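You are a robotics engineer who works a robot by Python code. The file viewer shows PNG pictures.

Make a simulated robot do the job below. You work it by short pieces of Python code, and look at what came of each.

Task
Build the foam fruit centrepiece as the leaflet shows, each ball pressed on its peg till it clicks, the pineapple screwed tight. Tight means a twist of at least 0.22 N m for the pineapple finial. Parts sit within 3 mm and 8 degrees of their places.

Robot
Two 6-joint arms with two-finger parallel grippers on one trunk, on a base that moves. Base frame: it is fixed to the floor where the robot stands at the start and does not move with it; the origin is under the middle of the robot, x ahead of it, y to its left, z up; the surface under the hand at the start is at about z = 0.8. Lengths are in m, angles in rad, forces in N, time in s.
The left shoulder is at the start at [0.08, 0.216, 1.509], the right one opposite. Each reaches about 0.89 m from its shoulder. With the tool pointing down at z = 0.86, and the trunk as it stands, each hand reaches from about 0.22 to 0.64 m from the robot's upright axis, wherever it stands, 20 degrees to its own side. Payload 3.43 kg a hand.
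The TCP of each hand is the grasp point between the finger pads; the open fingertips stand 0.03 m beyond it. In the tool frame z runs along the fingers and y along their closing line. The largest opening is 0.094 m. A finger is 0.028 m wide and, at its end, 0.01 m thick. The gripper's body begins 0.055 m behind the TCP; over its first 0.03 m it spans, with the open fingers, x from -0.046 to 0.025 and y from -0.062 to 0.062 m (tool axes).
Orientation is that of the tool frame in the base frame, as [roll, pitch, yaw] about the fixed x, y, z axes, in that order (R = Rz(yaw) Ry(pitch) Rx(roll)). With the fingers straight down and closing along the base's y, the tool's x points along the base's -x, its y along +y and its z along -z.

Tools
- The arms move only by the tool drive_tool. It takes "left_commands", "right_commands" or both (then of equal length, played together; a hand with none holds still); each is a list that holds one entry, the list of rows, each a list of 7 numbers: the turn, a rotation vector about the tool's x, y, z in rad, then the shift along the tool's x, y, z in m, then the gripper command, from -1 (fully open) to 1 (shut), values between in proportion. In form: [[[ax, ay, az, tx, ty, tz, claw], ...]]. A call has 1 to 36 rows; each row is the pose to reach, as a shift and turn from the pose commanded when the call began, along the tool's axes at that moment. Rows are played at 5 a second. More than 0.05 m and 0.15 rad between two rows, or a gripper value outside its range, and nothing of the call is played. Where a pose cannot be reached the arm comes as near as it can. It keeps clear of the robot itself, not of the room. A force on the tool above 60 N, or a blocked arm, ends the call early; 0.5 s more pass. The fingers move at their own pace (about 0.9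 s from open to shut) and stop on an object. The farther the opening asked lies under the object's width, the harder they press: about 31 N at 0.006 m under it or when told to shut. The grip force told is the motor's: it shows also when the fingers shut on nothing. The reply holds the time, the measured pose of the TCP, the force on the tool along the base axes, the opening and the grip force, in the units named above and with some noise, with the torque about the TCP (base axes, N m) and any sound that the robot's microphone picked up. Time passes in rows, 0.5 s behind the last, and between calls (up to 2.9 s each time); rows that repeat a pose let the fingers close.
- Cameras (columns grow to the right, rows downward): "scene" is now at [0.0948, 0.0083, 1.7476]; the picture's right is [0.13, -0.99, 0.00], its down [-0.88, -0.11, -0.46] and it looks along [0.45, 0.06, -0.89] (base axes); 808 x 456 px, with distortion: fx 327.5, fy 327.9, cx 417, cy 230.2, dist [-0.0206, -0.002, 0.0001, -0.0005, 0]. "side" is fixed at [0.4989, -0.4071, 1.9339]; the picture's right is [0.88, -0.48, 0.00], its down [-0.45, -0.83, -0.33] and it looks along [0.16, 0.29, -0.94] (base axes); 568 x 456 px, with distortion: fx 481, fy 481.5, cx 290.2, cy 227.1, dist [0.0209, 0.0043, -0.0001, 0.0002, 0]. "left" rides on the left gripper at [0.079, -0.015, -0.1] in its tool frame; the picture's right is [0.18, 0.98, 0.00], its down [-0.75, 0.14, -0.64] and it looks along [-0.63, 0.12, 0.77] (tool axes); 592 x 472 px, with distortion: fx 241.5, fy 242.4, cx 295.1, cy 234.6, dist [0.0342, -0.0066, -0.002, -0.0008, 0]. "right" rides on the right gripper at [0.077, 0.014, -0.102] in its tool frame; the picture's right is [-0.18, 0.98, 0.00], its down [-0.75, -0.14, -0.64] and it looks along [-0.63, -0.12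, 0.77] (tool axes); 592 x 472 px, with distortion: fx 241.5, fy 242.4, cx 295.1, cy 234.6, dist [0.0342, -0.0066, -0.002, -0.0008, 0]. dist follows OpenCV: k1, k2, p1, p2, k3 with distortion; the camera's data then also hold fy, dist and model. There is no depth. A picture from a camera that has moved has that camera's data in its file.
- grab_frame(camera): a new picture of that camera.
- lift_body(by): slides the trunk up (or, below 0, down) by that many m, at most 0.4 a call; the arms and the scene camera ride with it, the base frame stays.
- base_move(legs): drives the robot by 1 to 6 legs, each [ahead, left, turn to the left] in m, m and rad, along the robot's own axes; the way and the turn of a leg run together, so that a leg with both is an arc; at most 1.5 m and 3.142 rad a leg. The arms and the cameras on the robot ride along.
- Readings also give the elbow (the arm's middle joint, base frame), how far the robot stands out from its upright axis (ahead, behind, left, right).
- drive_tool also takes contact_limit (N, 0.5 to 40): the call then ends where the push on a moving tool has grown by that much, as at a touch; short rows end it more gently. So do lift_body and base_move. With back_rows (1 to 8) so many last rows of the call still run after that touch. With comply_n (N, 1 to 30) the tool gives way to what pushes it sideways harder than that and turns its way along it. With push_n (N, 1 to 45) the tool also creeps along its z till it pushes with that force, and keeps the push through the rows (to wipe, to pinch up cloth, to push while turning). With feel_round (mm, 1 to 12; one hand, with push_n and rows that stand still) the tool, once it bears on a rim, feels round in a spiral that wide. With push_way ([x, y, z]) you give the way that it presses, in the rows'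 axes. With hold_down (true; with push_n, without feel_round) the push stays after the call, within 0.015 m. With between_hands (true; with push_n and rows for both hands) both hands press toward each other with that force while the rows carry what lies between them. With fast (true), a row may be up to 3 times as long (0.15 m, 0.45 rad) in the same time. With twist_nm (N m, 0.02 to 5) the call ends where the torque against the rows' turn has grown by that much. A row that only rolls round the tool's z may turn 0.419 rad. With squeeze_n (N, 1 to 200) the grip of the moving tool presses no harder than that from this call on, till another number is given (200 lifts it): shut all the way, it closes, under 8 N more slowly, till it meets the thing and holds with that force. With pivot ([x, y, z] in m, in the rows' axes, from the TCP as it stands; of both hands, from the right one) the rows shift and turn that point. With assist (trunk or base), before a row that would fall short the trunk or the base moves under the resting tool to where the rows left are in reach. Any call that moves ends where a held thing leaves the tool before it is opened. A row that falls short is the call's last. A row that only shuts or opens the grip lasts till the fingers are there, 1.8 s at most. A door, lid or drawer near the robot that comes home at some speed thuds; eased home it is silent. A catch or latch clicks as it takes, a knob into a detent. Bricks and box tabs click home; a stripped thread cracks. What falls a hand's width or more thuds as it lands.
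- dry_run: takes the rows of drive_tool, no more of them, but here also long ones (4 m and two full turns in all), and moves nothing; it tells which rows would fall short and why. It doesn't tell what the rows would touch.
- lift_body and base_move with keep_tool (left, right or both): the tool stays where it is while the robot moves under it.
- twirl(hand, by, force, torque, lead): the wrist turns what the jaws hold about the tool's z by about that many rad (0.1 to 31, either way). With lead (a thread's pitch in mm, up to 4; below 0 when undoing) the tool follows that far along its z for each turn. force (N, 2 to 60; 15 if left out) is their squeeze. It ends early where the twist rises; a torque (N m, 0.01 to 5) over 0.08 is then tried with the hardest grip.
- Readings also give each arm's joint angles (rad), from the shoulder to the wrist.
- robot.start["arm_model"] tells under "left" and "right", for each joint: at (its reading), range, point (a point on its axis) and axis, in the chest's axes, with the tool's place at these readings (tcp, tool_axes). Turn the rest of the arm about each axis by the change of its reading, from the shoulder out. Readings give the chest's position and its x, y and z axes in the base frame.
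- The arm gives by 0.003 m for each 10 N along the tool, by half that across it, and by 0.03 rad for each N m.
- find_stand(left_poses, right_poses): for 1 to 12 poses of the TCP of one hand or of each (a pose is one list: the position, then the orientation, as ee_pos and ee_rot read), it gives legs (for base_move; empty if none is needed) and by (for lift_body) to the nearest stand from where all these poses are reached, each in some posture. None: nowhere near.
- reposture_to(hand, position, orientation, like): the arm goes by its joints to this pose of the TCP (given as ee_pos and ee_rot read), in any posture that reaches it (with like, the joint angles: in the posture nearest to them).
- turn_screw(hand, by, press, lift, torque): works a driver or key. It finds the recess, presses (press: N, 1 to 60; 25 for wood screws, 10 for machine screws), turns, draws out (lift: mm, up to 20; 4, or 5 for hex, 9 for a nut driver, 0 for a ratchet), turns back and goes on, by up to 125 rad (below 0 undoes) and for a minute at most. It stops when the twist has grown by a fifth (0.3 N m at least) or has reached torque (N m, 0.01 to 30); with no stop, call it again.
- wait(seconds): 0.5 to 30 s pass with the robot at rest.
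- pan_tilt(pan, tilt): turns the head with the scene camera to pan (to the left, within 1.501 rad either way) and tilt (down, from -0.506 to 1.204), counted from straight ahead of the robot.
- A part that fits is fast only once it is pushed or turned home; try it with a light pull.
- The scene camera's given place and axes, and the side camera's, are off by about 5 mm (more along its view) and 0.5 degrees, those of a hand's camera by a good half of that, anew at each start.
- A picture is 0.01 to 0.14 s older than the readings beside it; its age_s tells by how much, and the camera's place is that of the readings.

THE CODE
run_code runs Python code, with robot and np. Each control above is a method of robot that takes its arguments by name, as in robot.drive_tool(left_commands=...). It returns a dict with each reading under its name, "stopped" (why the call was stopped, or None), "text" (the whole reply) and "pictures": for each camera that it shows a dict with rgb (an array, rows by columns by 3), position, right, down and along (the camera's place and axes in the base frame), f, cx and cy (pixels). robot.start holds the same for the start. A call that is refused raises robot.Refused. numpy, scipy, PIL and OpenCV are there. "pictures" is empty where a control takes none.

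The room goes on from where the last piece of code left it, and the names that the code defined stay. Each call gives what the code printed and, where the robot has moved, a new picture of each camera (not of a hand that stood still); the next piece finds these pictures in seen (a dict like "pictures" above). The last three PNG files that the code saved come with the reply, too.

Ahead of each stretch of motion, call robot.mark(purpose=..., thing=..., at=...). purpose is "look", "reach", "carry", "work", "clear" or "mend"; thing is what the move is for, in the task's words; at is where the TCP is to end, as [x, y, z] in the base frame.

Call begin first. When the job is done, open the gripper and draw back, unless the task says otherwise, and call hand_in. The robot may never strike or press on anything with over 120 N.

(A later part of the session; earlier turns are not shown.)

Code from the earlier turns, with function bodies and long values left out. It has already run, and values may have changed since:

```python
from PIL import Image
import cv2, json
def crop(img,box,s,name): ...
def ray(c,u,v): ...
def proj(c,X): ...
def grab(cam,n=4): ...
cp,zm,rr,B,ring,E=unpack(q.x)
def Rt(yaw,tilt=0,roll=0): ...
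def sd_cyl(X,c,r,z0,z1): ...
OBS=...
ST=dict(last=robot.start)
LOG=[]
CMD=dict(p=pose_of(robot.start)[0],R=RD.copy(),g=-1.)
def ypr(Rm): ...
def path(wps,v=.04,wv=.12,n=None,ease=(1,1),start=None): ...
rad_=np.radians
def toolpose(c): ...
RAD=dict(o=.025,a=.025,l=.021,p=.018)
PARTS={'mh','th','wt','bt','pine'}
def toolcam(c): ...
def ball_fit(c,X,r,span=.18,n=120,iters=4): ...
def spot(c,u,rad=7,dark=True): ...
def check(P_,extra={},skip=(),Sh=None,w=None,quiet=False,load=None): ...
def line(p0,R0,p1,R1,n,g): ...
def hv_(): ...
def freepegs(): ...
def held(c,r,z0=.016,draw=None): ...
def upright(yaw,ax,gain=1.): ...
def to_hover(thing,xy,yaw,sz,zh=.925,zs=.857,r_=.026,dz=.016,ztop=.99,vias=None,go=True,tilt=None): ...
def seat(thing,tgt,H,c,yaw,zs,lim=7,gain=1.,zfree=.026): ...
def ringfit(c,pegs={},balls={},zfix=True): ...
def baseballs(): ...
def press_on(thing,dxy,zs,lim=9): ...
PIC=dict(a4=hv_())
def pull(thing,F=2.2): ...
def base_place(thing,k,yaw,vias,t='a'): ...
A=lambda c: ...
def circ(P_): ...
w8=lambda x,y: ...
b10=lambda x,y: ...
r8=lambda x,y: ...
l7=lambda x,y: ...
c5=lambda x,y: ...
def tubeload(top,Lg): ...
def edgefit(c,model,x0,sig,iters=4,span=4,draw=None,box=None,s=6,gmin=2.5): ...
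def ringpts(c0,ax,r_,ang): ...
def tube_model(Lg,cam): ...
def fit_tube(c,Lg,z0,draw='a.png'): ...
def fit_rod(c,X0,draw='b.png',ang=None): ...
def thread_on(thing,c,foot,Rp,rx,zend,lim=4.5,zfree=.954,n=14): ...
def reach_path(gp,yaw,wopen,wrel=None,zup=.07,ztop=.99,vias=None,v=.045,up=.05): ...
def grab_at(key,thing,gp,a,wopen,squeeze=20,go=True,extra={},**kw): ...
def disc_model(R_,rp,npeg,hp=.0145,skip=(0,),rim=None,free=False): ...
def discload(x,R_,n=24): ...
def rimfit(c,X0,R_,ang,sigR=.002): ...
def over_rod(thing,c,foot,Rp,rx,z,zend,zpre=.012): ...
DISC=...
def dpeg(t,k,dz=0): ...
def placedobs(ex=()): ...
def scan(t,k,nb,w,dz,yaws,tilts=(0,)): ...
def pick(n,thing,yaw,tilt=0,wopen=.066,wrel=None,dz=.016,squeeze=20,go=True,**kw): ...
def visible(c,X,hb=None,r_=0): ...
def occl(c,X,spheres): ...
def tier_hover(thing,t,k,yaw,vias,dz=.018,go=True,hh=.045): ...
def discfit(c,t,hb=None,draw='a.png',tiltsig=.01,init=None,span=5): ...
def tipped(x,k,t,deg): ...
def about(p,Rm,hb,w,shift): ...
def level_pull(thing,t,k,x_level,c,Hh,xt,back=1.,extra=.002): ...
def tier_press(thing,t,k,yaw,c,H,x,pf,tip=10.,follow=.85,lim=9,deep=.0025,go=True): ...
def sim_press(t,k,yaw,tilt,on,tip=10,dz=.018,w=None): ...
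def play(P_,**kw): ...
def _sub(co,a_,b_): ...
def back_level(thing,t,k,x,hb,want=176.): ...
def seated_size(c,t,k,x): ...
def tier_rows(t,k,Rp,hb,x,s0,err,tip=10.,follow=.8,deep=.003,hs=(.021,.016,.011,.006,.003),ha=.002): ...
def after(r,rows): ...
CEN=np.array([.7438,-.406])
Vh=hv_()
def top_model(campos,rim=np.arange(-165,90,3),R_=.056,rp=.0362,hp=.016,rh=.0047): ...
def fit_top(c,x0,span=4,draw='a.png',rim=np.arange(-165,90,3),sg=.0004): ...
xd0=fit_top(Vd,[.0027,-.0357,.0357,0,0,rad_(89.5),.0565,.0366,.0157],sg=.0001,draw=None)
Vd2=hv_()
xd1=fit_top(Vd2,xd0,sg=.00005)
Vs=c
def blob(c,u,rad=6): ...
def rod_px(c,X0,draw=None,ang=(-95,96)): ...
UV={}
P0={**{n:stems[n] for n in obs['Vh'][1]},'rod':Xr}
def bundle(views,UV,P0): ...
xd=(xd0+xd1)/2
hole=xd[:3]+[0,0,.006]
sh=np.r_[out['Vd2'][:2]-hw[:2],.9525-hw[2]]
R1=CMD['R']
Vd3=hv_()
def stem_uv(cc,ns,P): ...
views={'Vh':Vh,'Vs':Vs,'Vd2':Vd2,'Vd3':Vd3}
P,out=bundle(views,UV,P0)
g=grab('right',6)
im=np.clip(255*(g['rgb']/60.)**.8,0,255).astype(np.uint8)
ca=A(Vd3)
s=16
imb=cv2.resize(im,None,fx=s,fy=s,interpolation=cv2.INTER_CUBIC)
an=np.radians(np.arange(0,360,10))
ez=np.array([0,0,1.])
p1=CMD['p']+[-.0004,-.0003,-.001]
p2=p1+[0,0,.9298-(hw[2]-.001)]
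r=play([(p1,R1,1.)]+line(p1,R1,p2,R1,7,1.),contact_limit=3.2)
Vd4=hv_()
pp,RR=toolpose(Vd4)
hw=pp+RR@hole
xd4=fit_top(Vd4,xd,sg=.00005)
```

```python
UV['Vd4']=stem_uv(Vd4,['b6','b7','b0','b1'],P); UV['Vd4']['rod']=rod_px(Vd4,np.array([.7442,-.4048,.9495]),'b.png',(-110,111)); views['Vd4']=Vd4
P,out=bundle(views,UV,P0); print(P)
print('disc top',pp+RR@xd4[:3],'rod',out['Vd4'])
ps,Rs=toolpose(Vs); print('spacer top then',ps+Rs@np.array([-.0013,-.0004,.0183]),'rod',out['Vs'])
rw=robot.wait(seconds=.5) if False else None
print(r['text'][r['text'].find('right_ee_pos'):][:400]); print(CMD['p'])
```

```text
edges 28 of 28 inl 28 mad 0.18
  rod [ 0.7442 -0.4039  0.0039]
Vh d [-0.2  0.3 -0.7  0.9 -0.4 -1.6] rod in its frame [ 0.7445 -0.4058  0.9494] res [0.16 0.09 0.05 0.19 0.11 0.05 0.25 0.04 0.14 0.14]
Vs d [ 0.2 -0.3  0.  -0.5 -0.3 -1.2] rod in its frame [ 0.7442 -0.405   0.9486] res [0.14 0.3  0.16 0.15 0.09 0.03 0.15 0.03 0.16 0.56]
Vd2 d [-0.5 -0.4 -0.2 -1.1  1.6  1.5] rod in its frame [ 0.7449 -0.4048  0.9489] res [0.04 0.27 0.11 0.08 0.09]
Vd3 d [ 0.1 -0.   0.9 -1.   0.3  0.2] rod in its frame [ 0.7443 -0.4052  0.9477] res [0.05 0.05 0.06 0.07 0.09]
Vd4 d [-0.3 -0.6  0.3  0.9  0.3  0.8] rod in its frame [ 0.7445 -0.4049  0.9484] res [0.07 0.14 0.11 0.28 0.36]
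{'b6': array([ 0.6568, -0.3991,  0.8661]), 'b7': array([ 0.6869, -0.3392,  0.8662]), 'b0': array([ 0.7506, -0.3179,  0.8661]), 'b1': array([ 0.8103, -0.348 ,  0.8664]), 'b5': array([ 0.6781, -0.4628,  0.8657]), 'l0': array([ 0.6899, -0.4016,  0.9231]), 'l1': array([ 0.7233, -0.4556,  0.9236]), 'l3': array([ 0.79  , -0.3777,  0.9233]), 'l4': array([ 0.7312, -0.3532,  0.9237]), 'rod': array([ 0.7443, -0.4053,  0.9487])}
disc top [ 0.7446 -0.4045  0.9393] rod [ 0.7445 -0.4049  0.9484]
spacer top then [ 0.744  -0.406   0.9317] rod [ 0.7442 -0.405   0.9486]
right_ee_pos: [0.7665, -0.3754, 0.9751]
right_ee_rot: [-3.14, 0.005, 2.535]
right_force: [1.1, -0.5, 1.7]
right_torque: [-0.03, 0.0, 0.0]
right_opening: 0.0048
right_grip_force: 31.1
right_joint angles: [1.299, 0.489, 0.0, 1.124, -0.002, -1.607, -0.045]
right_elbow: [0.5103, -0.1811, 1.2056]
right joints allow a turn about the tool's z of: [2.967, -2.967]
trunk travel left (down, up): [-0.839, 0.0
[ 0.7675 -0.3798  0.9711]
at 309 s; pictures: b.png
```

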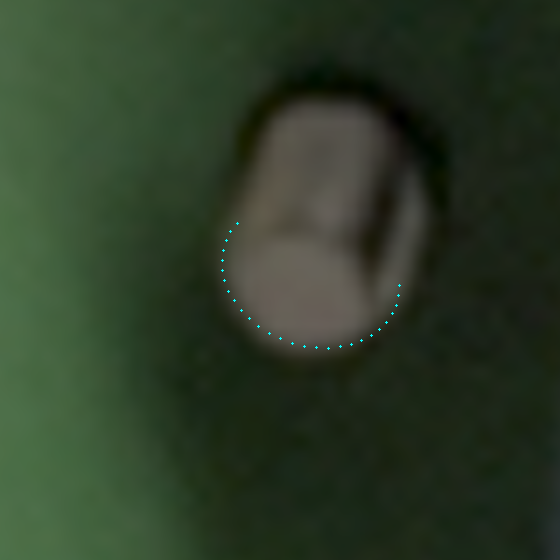

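```python
DISC['p'].update(c=np.array([.7445,-.4051]),z=.9383,R=.0565,rp=.0366,th=rad_(176.),on={}); DISC['l']['c']=np.array([.7443,-.4055]); PARTS.add('TOP')
OBS['tube']=lambda X:sd_cyl(X,CEN,.012,.8,.931)
print(rr,RAD)
for k,ys,on in ((0,(-40,-20,-4),[1,2]),(1,(-64,-45,-30),[0,2]),(2,(-20,0,15,30,56),[0,1])):
    for y in ys:
        for tl in (0,5): sim_press('p',k,y,tl,on,dz=.019)
for n in ('p1','p2','p3'): print(n,B[n])
```

```text
{'o': np.float64(0.02566723620643671), 'a': np.float64(0.02566723620643671), 'l': 0.0218, 'p': np.float64(0.018316196596536223)} {'o': 0.025, 'a': 0.025, 'l': 0.021, 'p': 0.018}
p 0 -40 0 reach 0.576 level {'rod': 11, 'TOP': 9, 'on_p': 9} tipped {'rod': 12, 'on_l': 13}
p 0 -40 5 reach 0.562 level {'rod': 10, 'on_l': 25, 'TOP': 8, 'on_p': 9} tipped {'rod': 12, 'on_l': 12}
p 0 -20 0 reach 0.576 level {'rod': 20, 'TOP': 9, 'on_p': 14} tipped {'rod': 19, 'on_l': 15}
p 0 -20 5 reach 0.564 level {'rod': 19, 'TOP': 8, 'on_p': 14} tipped {'rod': 19, 'on_l': 14}
p 0 -4 0 reach 0.576 level {'TOP': 9, 'on_p': 23} tipped {'rod': 25, 'on_l': 17}
p 0 -4 5 reach 0.567 level {'TOP': 8, 'on_p': 22} tipped {'rod': 24, 'on_l': 17}
p 1 -64 0 reach 0.681 level {'on_l': 24, 'TOP': 9, 'on_p': 23} tipped {'rod': 25, 'on_l': 13}
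p 1 -64 5 reach 0.664 level {'on_l': 24, 'TOP': 8, 'on_p': 23} tipped {'rod': 25, 'on_l': 14}
p 1 -45 0 reach 0.681 level {'rod': 19, 'on_l': 24, 'TOP': 9, 'on_p': 13} tipped {'rod': 18, 'on_l': 14}
p 1 -45 5 reach 0.663 level {'rod': 19, 'on_l': 23, 'TOP': 8, 'on_p': 13} tipped {'rod': 19, 'on_l': 15}
p 1 -30 0 reach 0.681 level {'rod': 12, 'on_l': 25, 'TOP': 9, 'on_p': 9} tipped {'rod': 13, 'on_l': 16}
p 1 -30 5 reach 0.663 level {'rod': 12, 'on_l': 24, 'TOP': 8, 'on_p': 9} tipped {'rod': 14, 'on_l': 15}
p 2 -20 0 reach 0.619 level {'rod': -1, 'TOP': 9, 'on_p': 10} tipped {'rod': 5, 'on_l': 16}
p 2 -20 5 reach 0.603 level {'rod': 0, 'TOP': 8, 'on_p': 10} tipped {'rod': 6, 'on_l': 17}
p 2 0 0 reach 0.619 level {'rod': 2, 'TOP': 9, 'on_p': 12} tipped {'rod': 4, 'on_l': 19}
p 2 0 5 reach 0.605 level {'rod': 3, 'TOP': 8, 'on_p': 12} tipped {'rod': 5, 'on_l': 18}
p 2 15 0 reach 0.619 level {'rod': 10, 'TOP': 9, 'on_p': 10} tipped {'rod': 11, 'on_l': 16}
p 2 15 5 reach 0.607 level {'rod': 10, 'on_l': 25, 'TOP': 8, 'on_p': 10} tipped {'rod': 12, 'on_l': 15}
p 2 30 0 reach 0.619 level {'rod': 16, 'on_l': 24, 'TOP': 9, 'on_p': 11} tipped {'rod': 17, 'on_l': 15}
p 2 30 5 reach 0.611 level {'rod': 17, 'on_l': 23, 'TOP': 8, 'on_p': 11} tipped {'rod': 18, 'on_l': 15}
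p 2 56 0 reach 0.619 level {'on_l': 24, 'TOP': 9, 'on_p': 23} tipped {'rod': 27, 'on_l': 13}
p 2 56 5 reach 0.618 level {'on_l': 24, 'TOP': 8, 'on_p': 23} tipped {'rod': 27, 'on_l': 14}
p1 [0.5674 0.0966 0.8229]
p2 [0.5167 0.3363 0.8229]
p3 [0.5234 0.4138 0.8229]
at 309 s; pictures: none, as the robot has not moved
```

```python
ST['lastpeg']=('p',2)
pp,RR=toolpose(Vd4); print(pp-CMD['p'])
CMD['p']=CMD['p']+.6*(pp-CMD['p'])
V1=[np.array([.725,-.26,1.025]),np.array([.68,-.06,1.0]),np.array([.61,.055,.965])]
for y in (-35,-20,0):
    pick('p1','purple plum',y,tilt=6,wopen=.056,wrel=.016,dz=.019,vias=V1,up=.035,zup=.06,go=False)
```

```text
[-0.0006  0.0036  0.004 ]
18 rows; clear {'rod': (0.015, 0), 'tube': (0.026, 0), 'pine': (0.026, 12), 'table': (0.007, 17), 'on_l': (0.033, 0), 'TOP': (0.018, 0), 'pegs_p': (0.035, 0)} reach 0.611 q1 1.30 q4 2.00 q6 -1.90 q7 -0.05..1.34
18 rows; clear {'rod': (0.015, 0), 'tube': (0.026, 0), 'pine': (0.03, 11), 'table': (0.007, 17), 'on_l': (0.033, 0), 'TOP': (0.018, 0), 'pegs_p': (0.035, 0)} reach 0.611 q1 1.30 q4 2.01 q6 -1.90 q7 -0.05..1.07
18 rows; clear {'rod': (0.015, 0), 'tube': (0.026, 0), 'pine': (0.031, 11), 'table': (0.007, 17), 'on_l': (0.033, 0), 'TOP': (0.018, 0), 'pegs_p': (0.035, 0)} reach 0.611 q1 1.30 q4 2.02 q6 -1.90 q7 -0.05..0.70
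at 309 s; pictures: none, as the robot has not moved
```

```python
CMD['R']=Rt(rad_(-34.75),rad_(.15),rad_(-.04))
Hp,Vp=pick('p1','purple plum',-20,tilt=6,wopen=.056,wrel=.016,dz=.019,vias=V1,up=.035,zup=.06)
H=held(Vp,rr['p'],.019,draw='a.png')
sd=grab('side',3); crop(sd['rgb'],(320,280,450,410),8,'b.png')
```

```text
18 rows; clear {'rod': (0.015, 0), 'tube': (0.026, 0), 'pine': (0.03, 11), 'table': (0.007, 17), 'on_l': (0.033, 0), 'TOP': (0.018, 0), 'pegs_p': (0.035, 0)} reach 0.611 q1 1.30 q4 2.01 q6 -1.90 q7 -0.05..1.07
t 314.6 stop: None | p [0.5639 0.0963 0.8446] ypr [-19.9   6.   -0.1] F [-0.2, 0.1, -0.2] T [-0.01, 0.0, -0.01] open 0.036 16.5 chest z 1.5072
   >> right joints allow a turn about the tool's z of: [1.92, -4.014]
pose err [-2.3 -0.2  2.4]
held [5.5 0.5 9.2] inl 54 stem lean deg [-1.1  2.3]
held [5.5 0.5 9.2] inl 54 stem lean deg [-1.1  2.3]
at 315 s; pictures: scene, right, side, a.png, b.png
```

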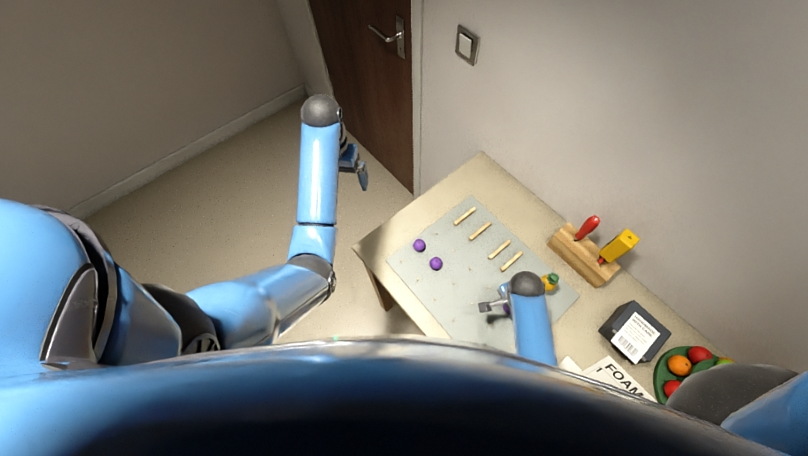

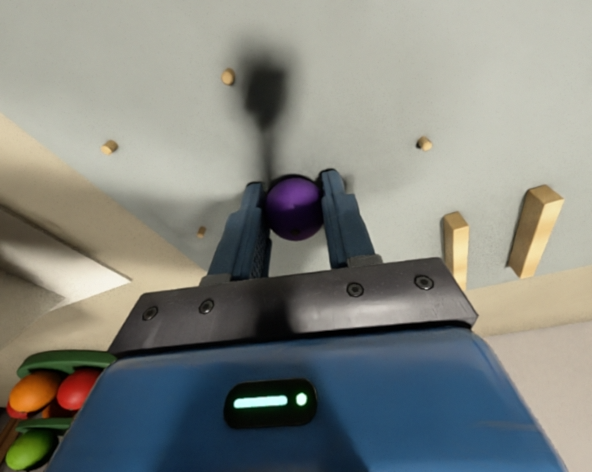

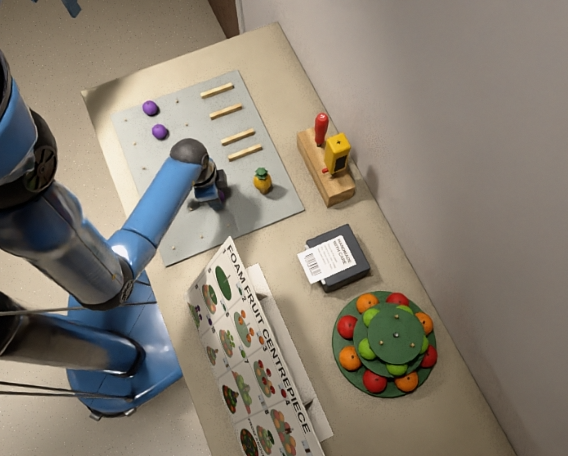

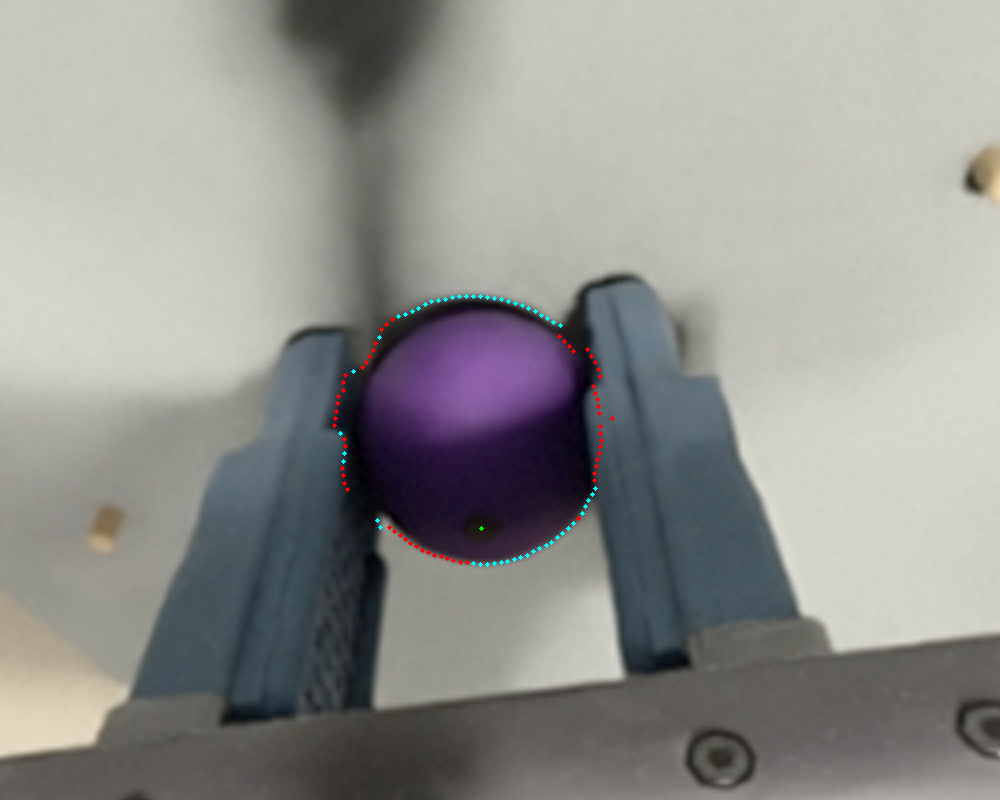

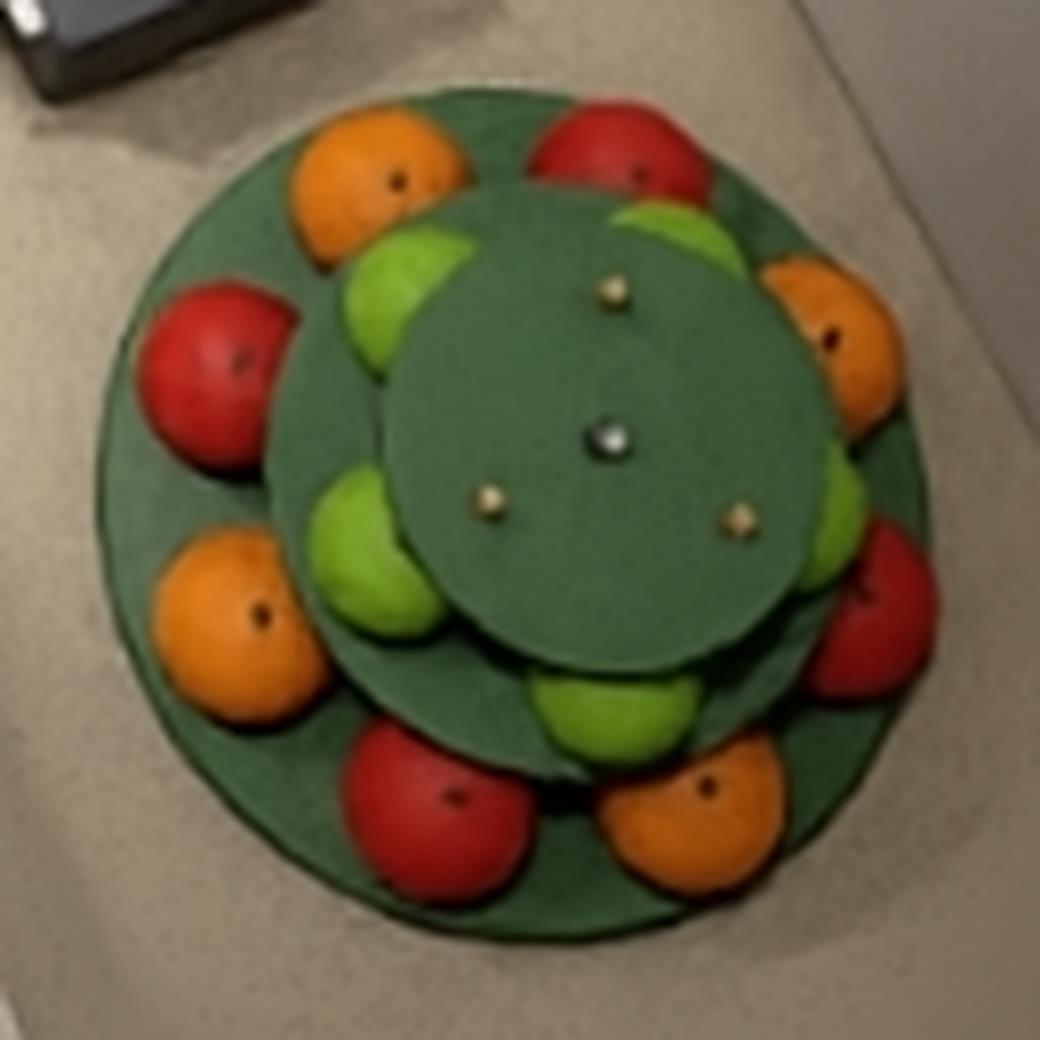

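```python
print(sorted(set(round(l['right_opening'],4) for l in LOG if l.get('right_grip_force',0)>10)))
CMD['p']=CMD['p']+.6*(toolpose(Vp)[0]-CMD['p'])
VV=[np.array([.62,.035,.975]),np.array([.695,-.12,1.015]),np.array([.748,-.35,1.04])]
tier_hover('purple plum','p',1,-58,VV,dz=.021,go=False,hh=.035)
vw,H,x,pf=tier_hover('purple plum','p',1,-58,VV,dz=.021,hh=.035)
H=held(vw,rr['p'],.021,draw='b.png')
```

```text
[0.0048, 0.0049, 0.021, 0.0211, 0.0214, 0.0215, 0.036, 0.0428, 0.0429, 0.043, 0.0494, 0.0496, 0.0497, 0.0499, 0.0501, 0.0502]
18 rows; clear {'pine': (0.029, 4), 'table': (0.022, 0), 'L_rod': (0.044, 16), 'L_pine': (0.036, 4), 'L_pegs_p': (0.033, 17)} reach 0.601 q1 1.38 q4 2.04 q6 -1.86 q7 0.27..1.07
5 rows; clear {'rod': (0.025, 4), 'on_l': (0.021, 4), 'TOP': (0.005, 4), 'pegs_p': (0.034, 4)} reach 0.627 q1 1.38 q4 1.21 q6 -1.64 q7 0.27..0.28
18 rows; clear {'pine': (0.029, 4), 'table': (0.022, 0), 'L_rod': (0.044, 16), 'L_pine': (0.036, 4), 'L_pegs_p': (0.033, 17)} reach 0.601 q1 1.38 q4 2.04 q6 -1.86 q7 0.27..1.07
5 rows; clear {'rod': (0.025, 4), 'on_l': (0.021, 4), 'TOP': (0.005, 4), 'pegs_p': (0.034, 4)} reach 0.627 q1 1.38 q4 1.21 q6 -1.64 q7 0.27..0.28
t 318.6 stop: None | p [ 0.7599 -0.4358  1.0263] ypr [-57.5   6.1  -0.1] F [1.2, -0.9, -0.7] T [0.0, 0.01, 0.04] open 0.036 17.3 chest z 1.5072
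   >> right joints allow a turn about the tool's z of: [2.618, -3.142]
pose err [ 0.8 -0.  -1.1]
held [-0.9  0.4 16.6] inl 87 stem lean deg [-8.9  0.6]
  edges 134 of 138 inl 103 mad 0.26
  disc [ 0.7451 -0.4058  0.9376] tilt [-0.  -0.4] turn 177.3
  peg [ 0.7617 -0.4383  0.9537] off [ 1.2 -0.3 -0.6]
held [-0.9  0.4 16.6] inl 87 stem lean deg [-8.9  0.6]
at 319 s; pictures: scene, right, side, a.png, b.png
```

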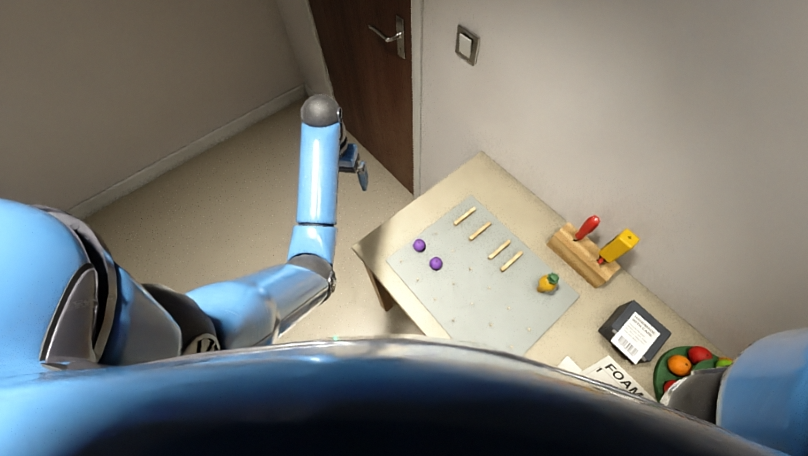

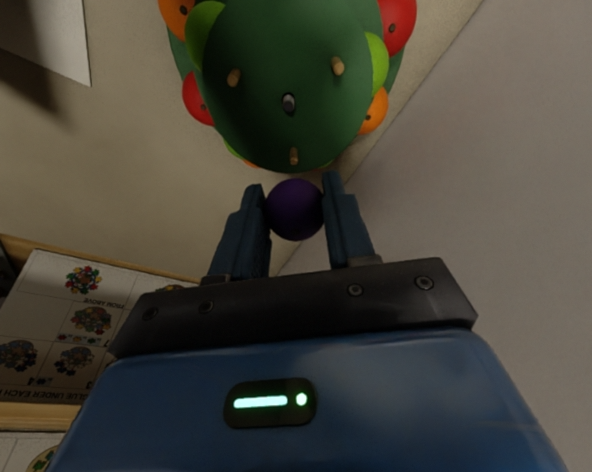

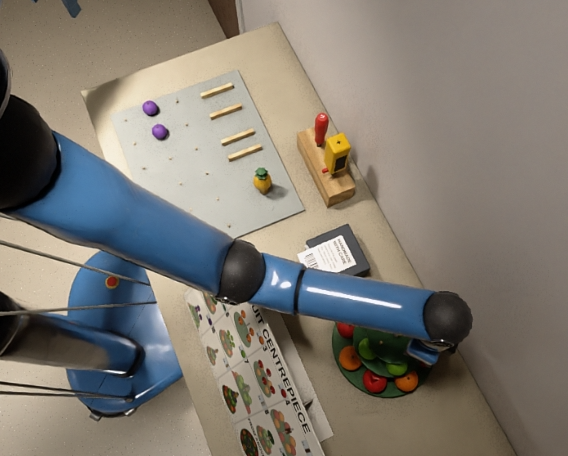

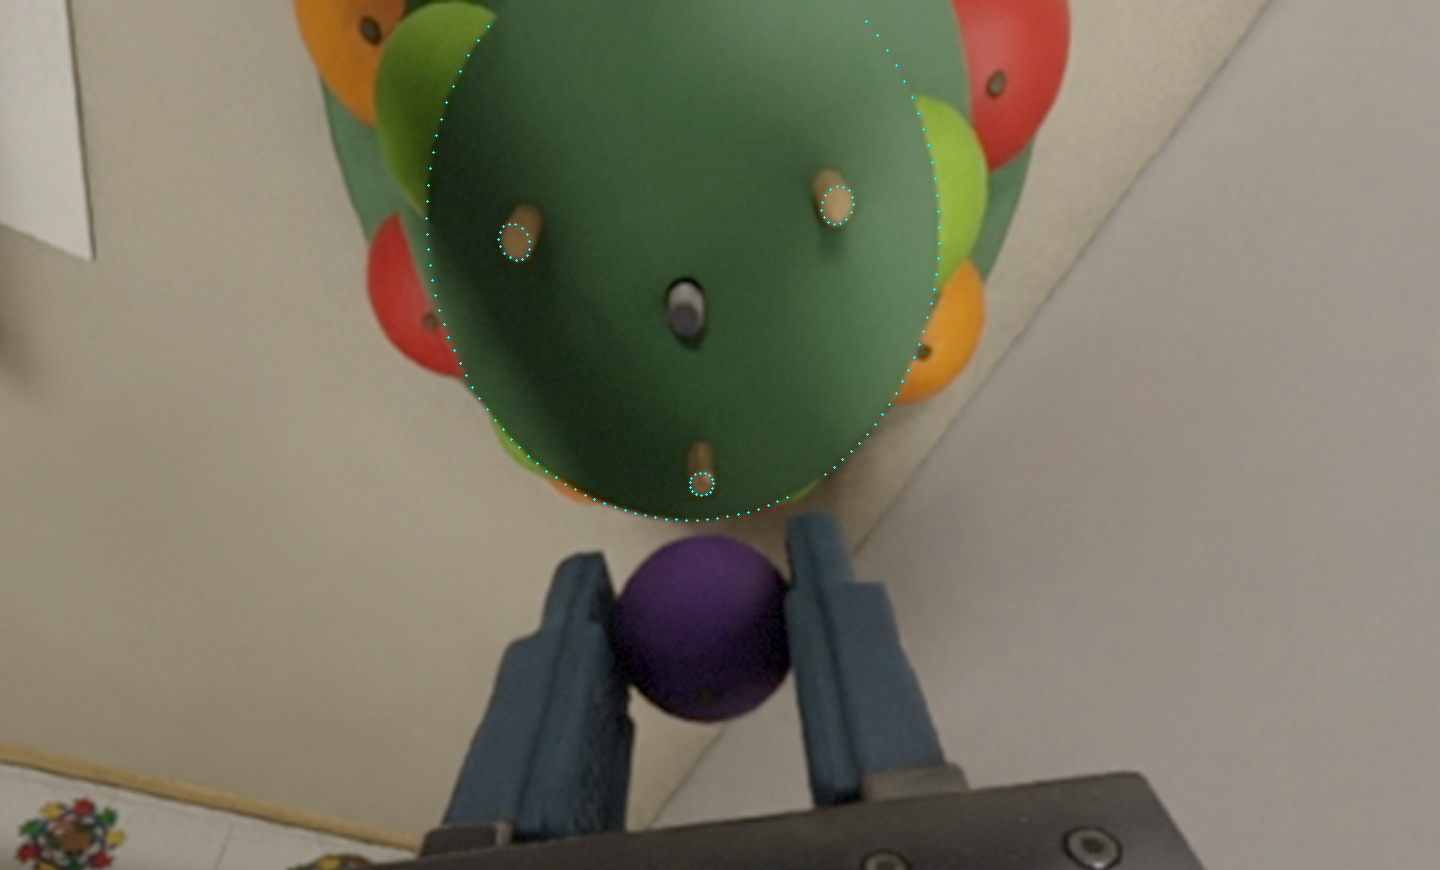

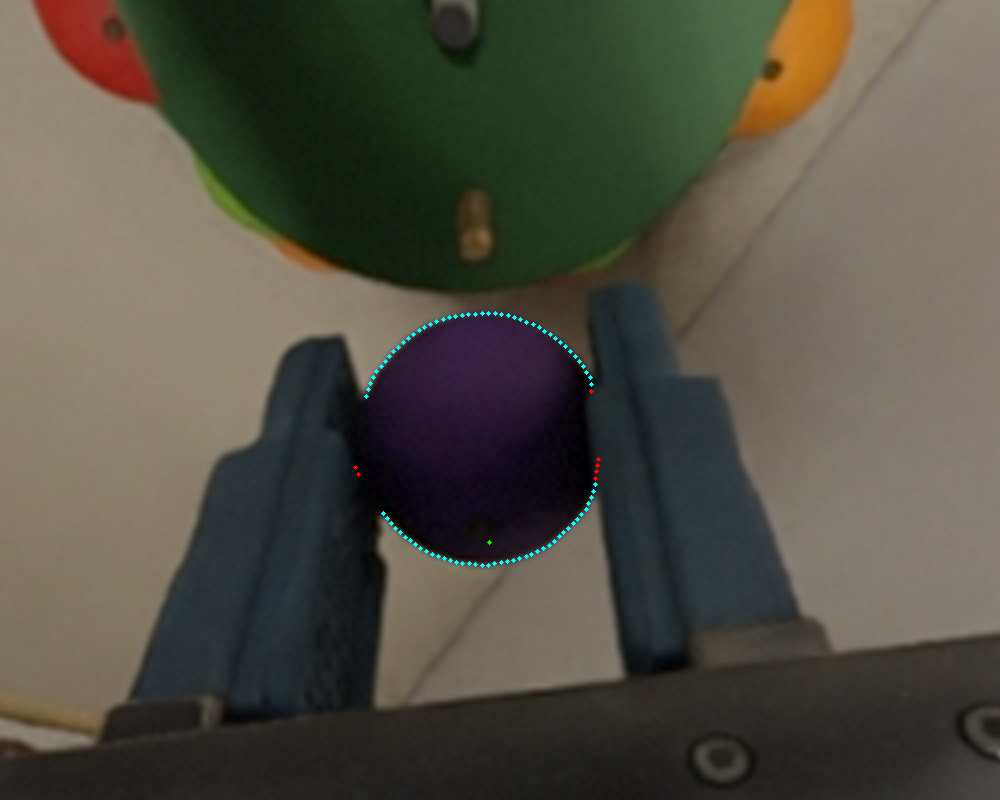

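```python
print(list(PIC))
for n in ('p1','p2','p3'):
    for k,cc in PIC.items():
        if not isinstance(cc,dict) or 'rgb' not in cc or cc['rgb'].shape[1]!=592: continue
        ca=A(cc); u=proj(ca,B[n])[0]; D_=np.linalg.norm(B[n]-ca['position'])
        if (B[n]-ca['position'])@ca['along']>0 and 25<u[0]<567 and 20<u[1]<270 and visible(ca,B[n][None])[0]: print(n,k,u.round(),round(D_,3))
```

```text
['a4', 'h5', 'a3', 'h7', 'l3', 'l2', 'l4', 'l1', 'l5', 'l0', 'th_grab', 'spacer_seated', 'p1']
p1 a4 [140. 235.] 0.194
p2 l5 [131. 227.] 0.19
at 319 s; pictures: none, as the robot has not moved
```

```python
def balldir(cc,X,r):
    ca=A(cc); d,al,pts,inl=ball_fit(ca,X,r); return ca['position'],d,al,inl.sum(),pts,inl
o1,d1,al1,n1,pts,inl=balldir(PIC['a4'],B['p1'],.0184)
im=cv2.resize(PIC['a4']['rgb'],None,fx=8,fy=8,interpolation=cv2.INTER_CUBIC)
for p_,k in zip(pts,inl): cv2.circle(im,tuple(np.round(p_*8+3.5).astype(int)),2,(0,255,255) if k else (255,0,0),-1)
Image.fromarray(im[190*8:280*8,95*8:185*8]).save('a.png')
t=toolcam(vw); d2,al2,_,_=ball_fit(t,np.array([-.001,0,.017]),.0184); pp,RR=toolpose(Vp); o2=pp+RR@t['position']; d2w=RR@d2
s=np.linalg.lstsq(np.c_[d1,-d2w],o2-o1,rcond=None)[0]; print(n1,'X',o1+d1*s[0],o2+d2w*s[1],'r',s[0]*np.sin(al1),s[1]*np.sin(al2),'in hand',t['position']+d2*s[1],'angle',np.degrees(np.arccos(d1@d2w)))
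o3,d3,al3,n3,_,_=balldir(PIC['l5'],B['p2'],.0184); print('p2',n3,o3+d3*.0184/np.sin(al3)); print('p1',o1+d1*.0184/np.sin(al1))
# limes: where did the in-hand fit put their centres on the mat?
for k in ('l3','l2','l4','l1','l5','l0'):
    cc=PIC[k]; pp_,RR_=toolpose(cc); tt=toolcam(cc); d,al,_,inl=ball_fit(tt,np.array([0,0,.018]),.0218); X=tt['position']+d*.0218/np.sin(al); print(k,inl.sum(),(X*1000).round(1),pp_+RR_@X)
```

```text
112 X [0.5705 0.0965 0.82  ] [0.5707 0.0939 0.8213] r 0.019170744295424206 0.0193986787043447 in hand [-0.0057 -0.0005  0.0237] angle 16.457558605536686
p2 111 [0.5141 0.3379 0.8254]
p1 [0.5643 0.0983 0.8248]
l3 92 [-1.8  0.  20.3] [ 0.7923 -0.3763  0.9622]
l2 94 [-0.7 -0.1 19.3] [0.496  0.104  0.8266]
l4 90 [-2.  -0.1 20.8] [0.4372 0.2663 0.826 ]
l1 97 [-0.5 -0.1 18.8] [0.4897 0.0258 0.8261]
l5 37 [5.9 1.4 7.6] [0.4435 0.4156 0.8361]
l0 88 [-4.5 -0.  17.9] [ 0.6907 -0.4063  0.9615]
at 319 s; pictures: a.png
```

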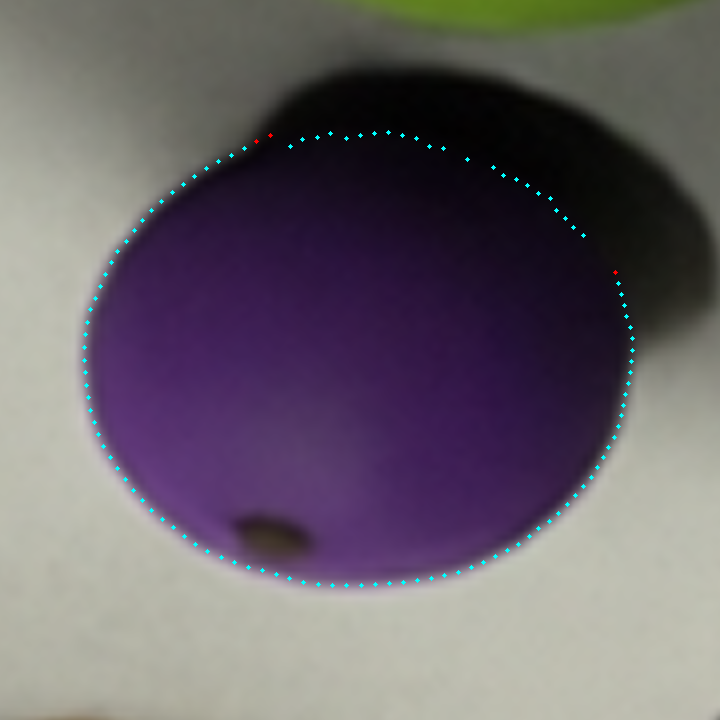

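```python
rr['p']=.0188
def held_p(c,cpick,r=.0189):
    t=toolcam(c); d,al,pts,inl=ball_fit(t,np.array([-.002,0,.019]),r); X=t['position']+d*r/np.sin(al)
    a0=toolpose(cpick)[1].T@np.array([0,0,1.]); u0=proj(t,X+r*a0)[0]; u=spot(toolcam(cpick),u0,rad=5); o,dd=ray(t,*u); b=(X-o)@dd; h=b*b-((X-o)@(X-o)-r*r); ax=(o+dd*(b-np.sqrt(max(h,0)))-X)/r
    print('held',(X*1000).round(1),'inl',inl.sum(),'stem px',u.round(1),'expected',u0.round(1),'lean',np.degrees((ax-a0)[:2]).round(1)); return X,X,ax,a0
H=held_p(vw,Vp)
def plum_rows(k,yaw,view,H,x,pf,ax,tip=10.):
    t='p'; r_=rr[t]; Rp=upright(rad_(yaw),ax); hb=H[0]; e=toolpose(view)[0]-CMD['p']; err=.4*e; err[2]=0
    s0=pf(k,.016)+np.array([0,0,r_-.0006-.016]); rows,pose=tier_rows(t,k,Rp,hb,x,s0,err,tip=tip)
    m,qs,Dd=check(rows,{k_:v for k_,v in placedobs([(t,k)]).items() if k_.startswith('on_')},w=2*r_,skip=('tube',)); print(np.degrees(ypr(Rp)),np.degrees(ypr(rows[-1][1])))
    return rows,pose,e,Rp,Dd
ax=(H[2]+H[3])/2; rows,pose,e,Rp,Dd=plum_rows(1,-60,vw,H,x,pf,ax)
```

```text
held [-3.5 -0.1 20.4] inl 87 stem px [294.9 230.9] expected [295.5 231.7] lean [ 2.1 -0.7]
11 rows; clear {'rod': (0.022, 4), 'on_l': (0.014, 10)} reach 0.659 q1 1.40 q4 1.11 q6 -1.57 q7 0.29..0.32
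[-59.9573   4.93    -0.4479] [-59.9636  -3.0608  -0.0638]
at 319 s; pictures: none, as the robot has not moved
```

```python
def plum_press(k,rows,pose,e,Rp,H,x,lim=9):
    thing='purple plum'; CMD['p']=CMD['p']+.6*e; hb=H[0]
    robot.mark(purpose='carry',thing=thing,at=pose(0,0)[0].tolist())
    r=play(path([(pose(.025,0)[0],ypr(Rp),None)],v=.025))
    robot.mark(purpose='work',thing=thing,at=pose(0,1)[0].tolist())
    r=play(rows,contact_limit=lim); ST['rows']=rows; c2,pp,RR=after(r,rows)
    xt,pft=discfit(c2,'p',hb,tiltsig=.05,init=tipped(x,k,'p',9),span=6)
    print('  seat pos',pft(k,rr['p']-.0006),'ball',pp+RR@hb,'snap' in r['text']); return r,c2,xt
r,c2,xt=plum_press(1,rows,pose,e,Rp,H,x)
```

```text
t 320.0 stop: None | p [ 0.759  -0.4339  1.0007] ypr [-59.6   4.8  -0.5] F [0.2, -0.7, 0.5] T [-0.01, 0.0, 0.0] open 0.036 17.6 chest z 1.5072
   >> right joints allow a turn about the tool's z of: [2.618, -3.316]
t 322.4 stop: None | p [ 0.7629 -0.4382  0.9715] ypr [-59.6  -2.8   0.1] F [1.2, -0.3, 8.2] T [0.05, -0.04, -0.06] open 0.036 17.3 chest z 1.5086
   >> right joints allow a turn about the tool's z of: [2.618, -3.142] | heard: snap
  edges 97 of 99 inl 78 mad 0.20
  disc [ 0.7448 -0.4065  0.9393] tilt [9.7 4. ] turn 181.3
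  seat pos [ 0.7648 -0.4403  0.9506] ball [ 0.7643 -0.4398  0.9511] True
at 322 s; pictures: scene, right, side, a.png
```

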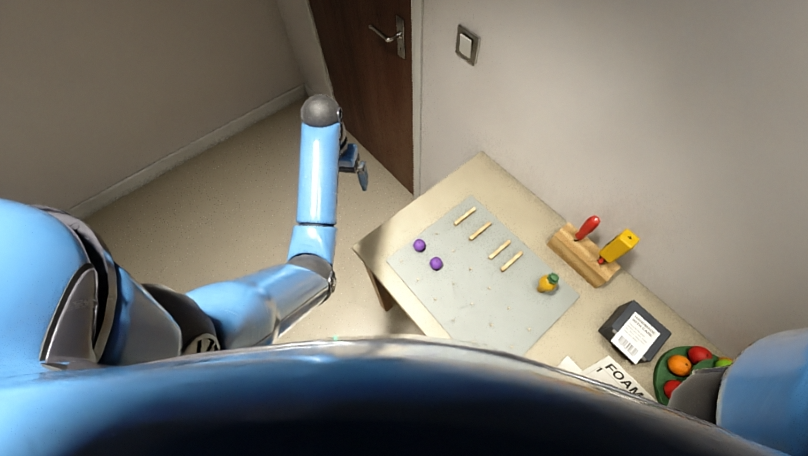

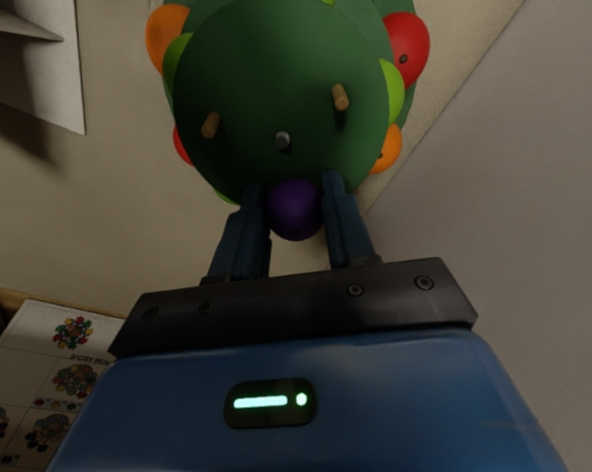

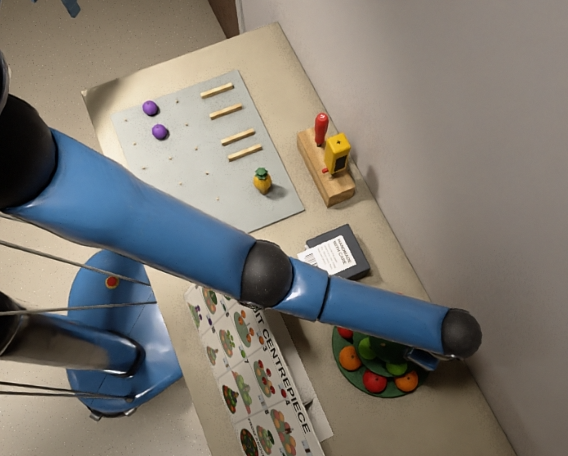

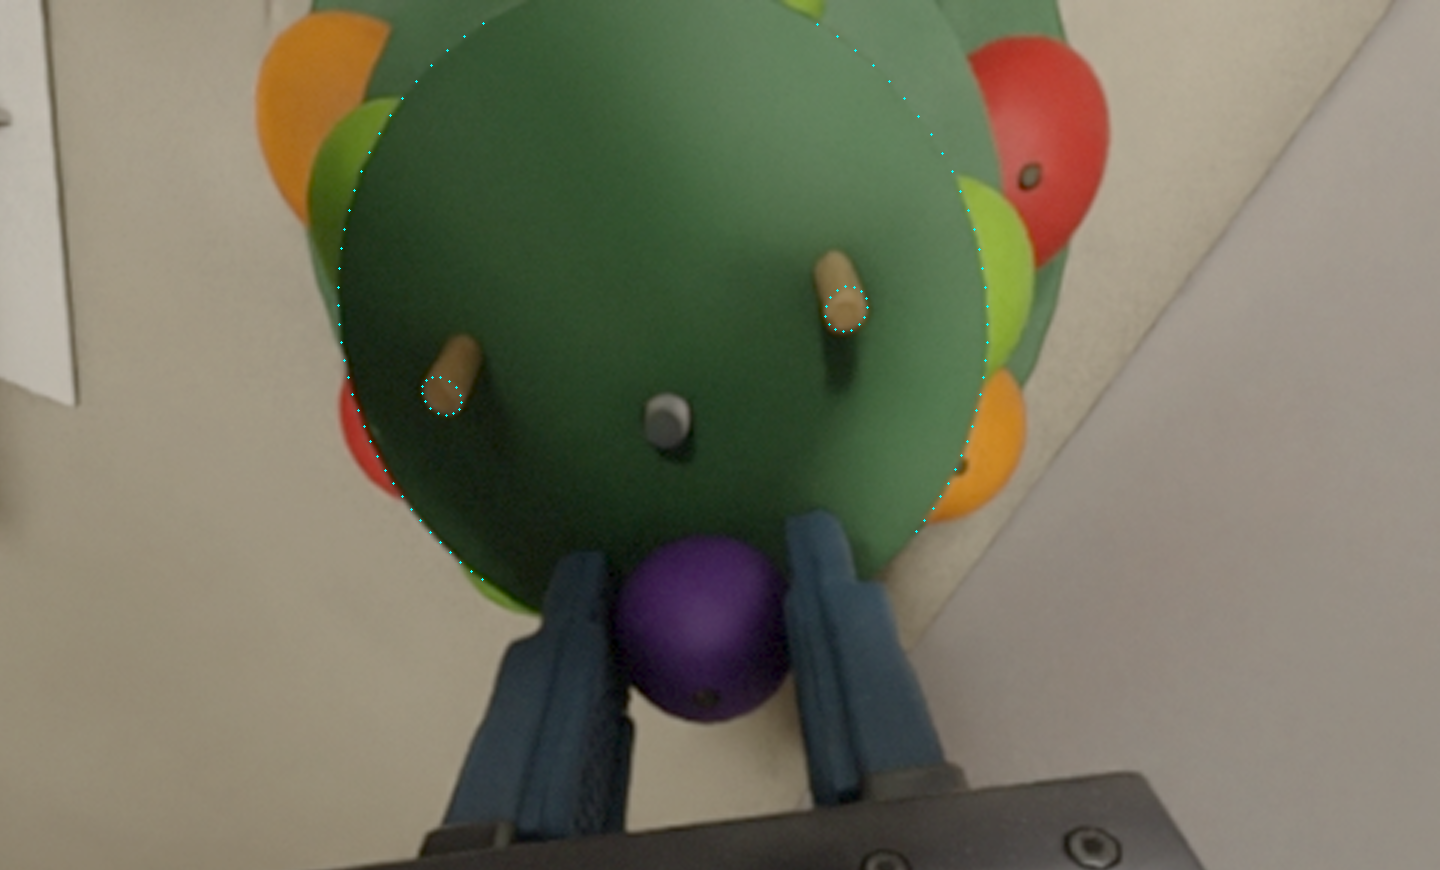

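```python
pe,Re,_=rows[-1]; print('planned ball',pe+Re@H[0])
c3,xx=back_level('purple plum','p',1,x,H[0],want=174.3)
print(ST['last']['right_force'])
```

```text
planned ball [ 0.7624 -0.4402  0.9482]
t 323.9 stop: None | p [ 0.7592 -0.4344  0.976 ] ypr [-63.    5.2  -0.4] F [0.0, -2.3, -1.2] T [-0.07, -0.06, 0.02] open 0.036 16.4 chest z 1.5066
   >> right joints allow a turn about the tool's z of: [2.618, -3.316]
  edges 97 of 99 inl 78 mad 0.19
  disc [ 0.7443 -0.4064  0.9397] tilt [3.  0.6] turn 177.9
  seat pos [ 0.7616 -0.4397  0.9565] ball [ 0.7613 -0.4392  0.9563] pop False
[0.0, -2.3, -1.2]
at 324 s; pictures: scene, right, side, a.png
```

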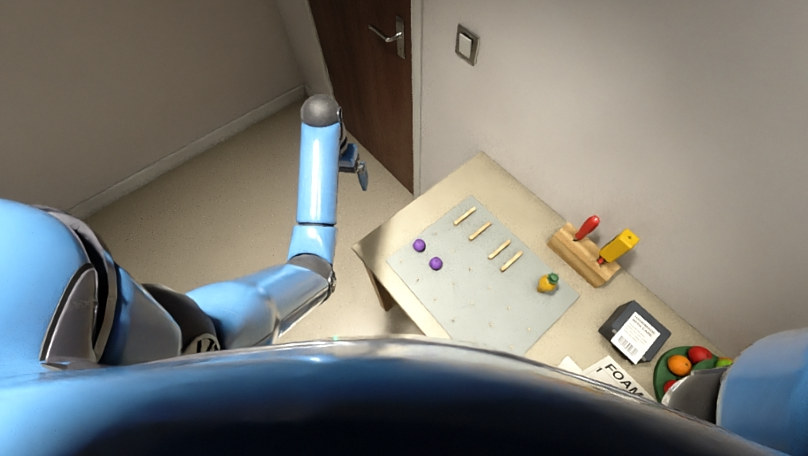

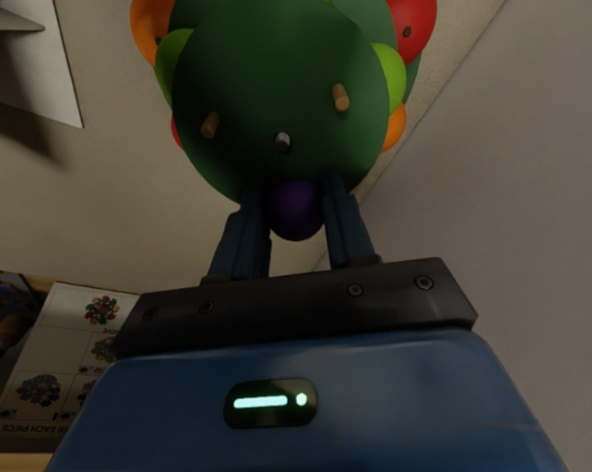

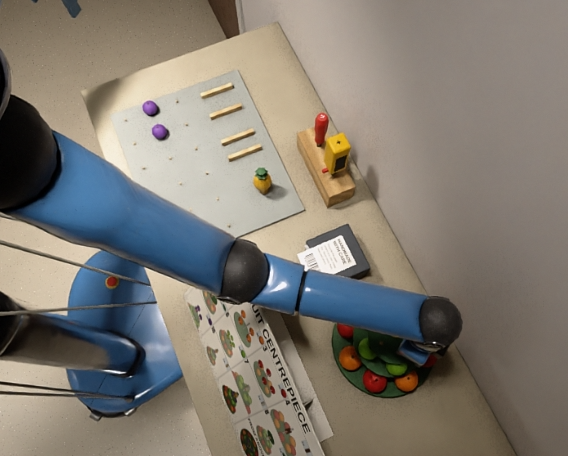

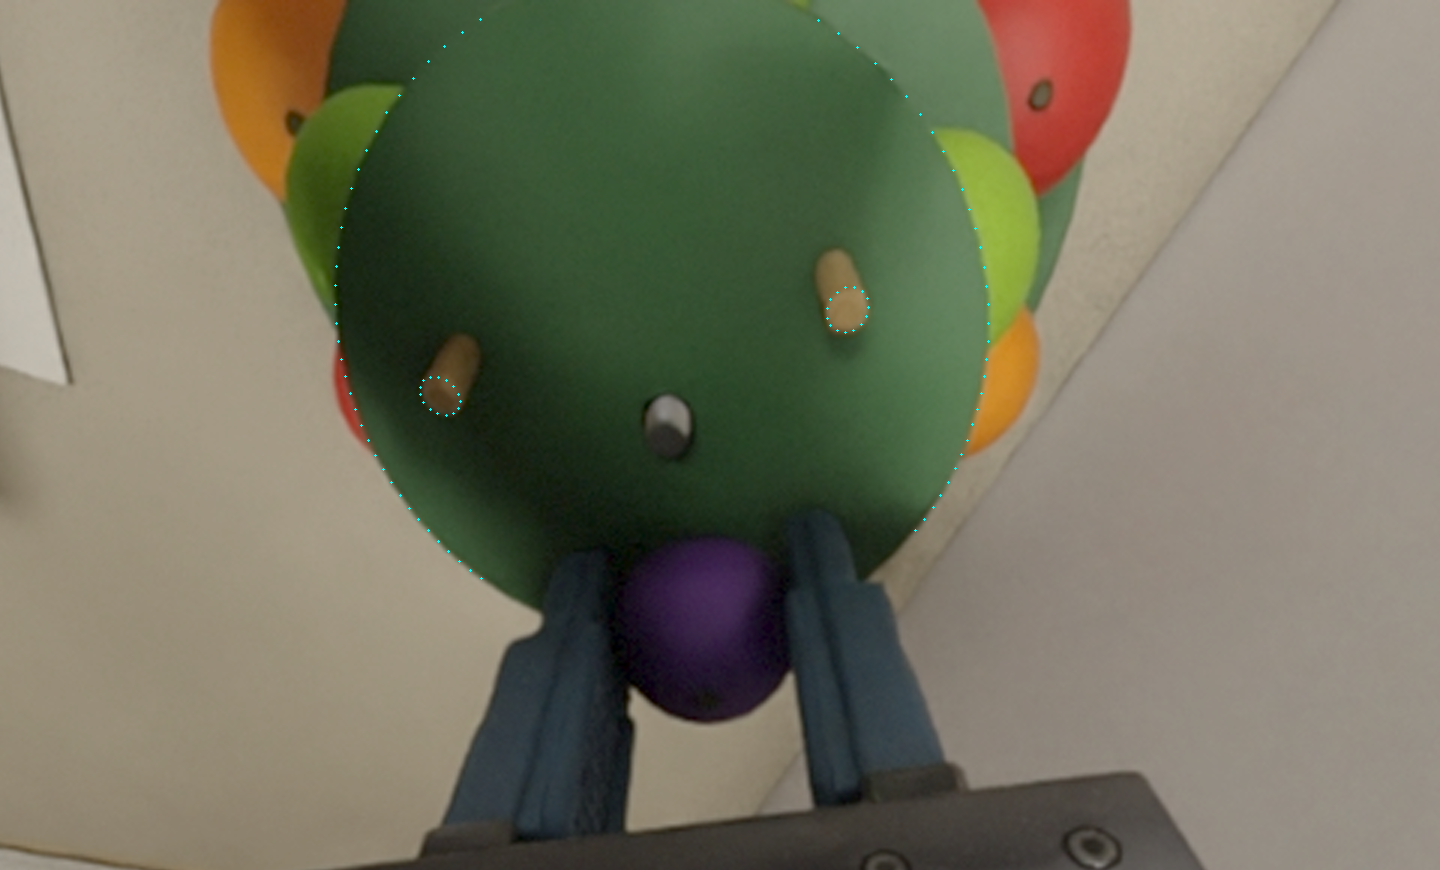

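```python
e=toolpose(c3)[0]-CMD['p']; print(e); CMD['p']=CMD['p']+.4*e
V3=[np.array([.73,-.28,1.03]),np.array([.68,-.03,1.0]),np.array([.585,.27,.96])]
pick('p3','purple plum',56,tilt=7,wopen=.056,wrel=.048,dz=.018,vias=V3,up=.04,zup=.06,go=False)
Hp,Vp=pick('p3','purple plum',56,tilt=7,wopen=.056,wrel=.048,dz=.018,vias=V3,up=.04,zup=.06)
sd=grab('side',3); crop(sd['rgb'],(320,280,450,410),8,'b.png')
```

```text
[ 0.0015  0.     -0.0015]
25 rows; clear {'rod': (0.028, 0), 'tube': (0.034, 0), 'mp': (0.036, 24), 'pine': (0.037, 13), 'table': (0.006, 24), 'on_l': (0.038, 0), 'TOP': (0.021, 0), 'pegs_p': (0.036, 0)} reach 0.664 q1 1.38 q4 1.99 q6 -1.85 q7 0.18..0.39
25 rows; clear {'rod': (0.028, 0), 'tube': (0.034, 0), 'mp': (0.036, 24), 'pine': (0.037, 13), 'table': (0.006, 24), 'on_l': (0.038, 0), 'TOP': (0.021, 0), 'pegs_p': (0.036, 0)} reach 0.664 q1 1.38 q4 1.99 q6 -1.85 q7 0.18..0.39
t 331.2 stop: None | p [0.5195 0.4101 0.8403] ypr [56.2  7.  -0.3] F [4.4, -0.7, 1.3] T [-0.05, -0.11, -0.01] open 0.036 18.7 chest z 1.5066
   >> right joints allow a turn about the tool's z of: [2.618, -3.142]
pose err [-3.9 -1.8 -0.5]
held [-1.9 -1.6 13.3] inl 40 stem lean deg [-13.6  -3.1]
at 331 s; pictures: scene, right, side, b.png
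```

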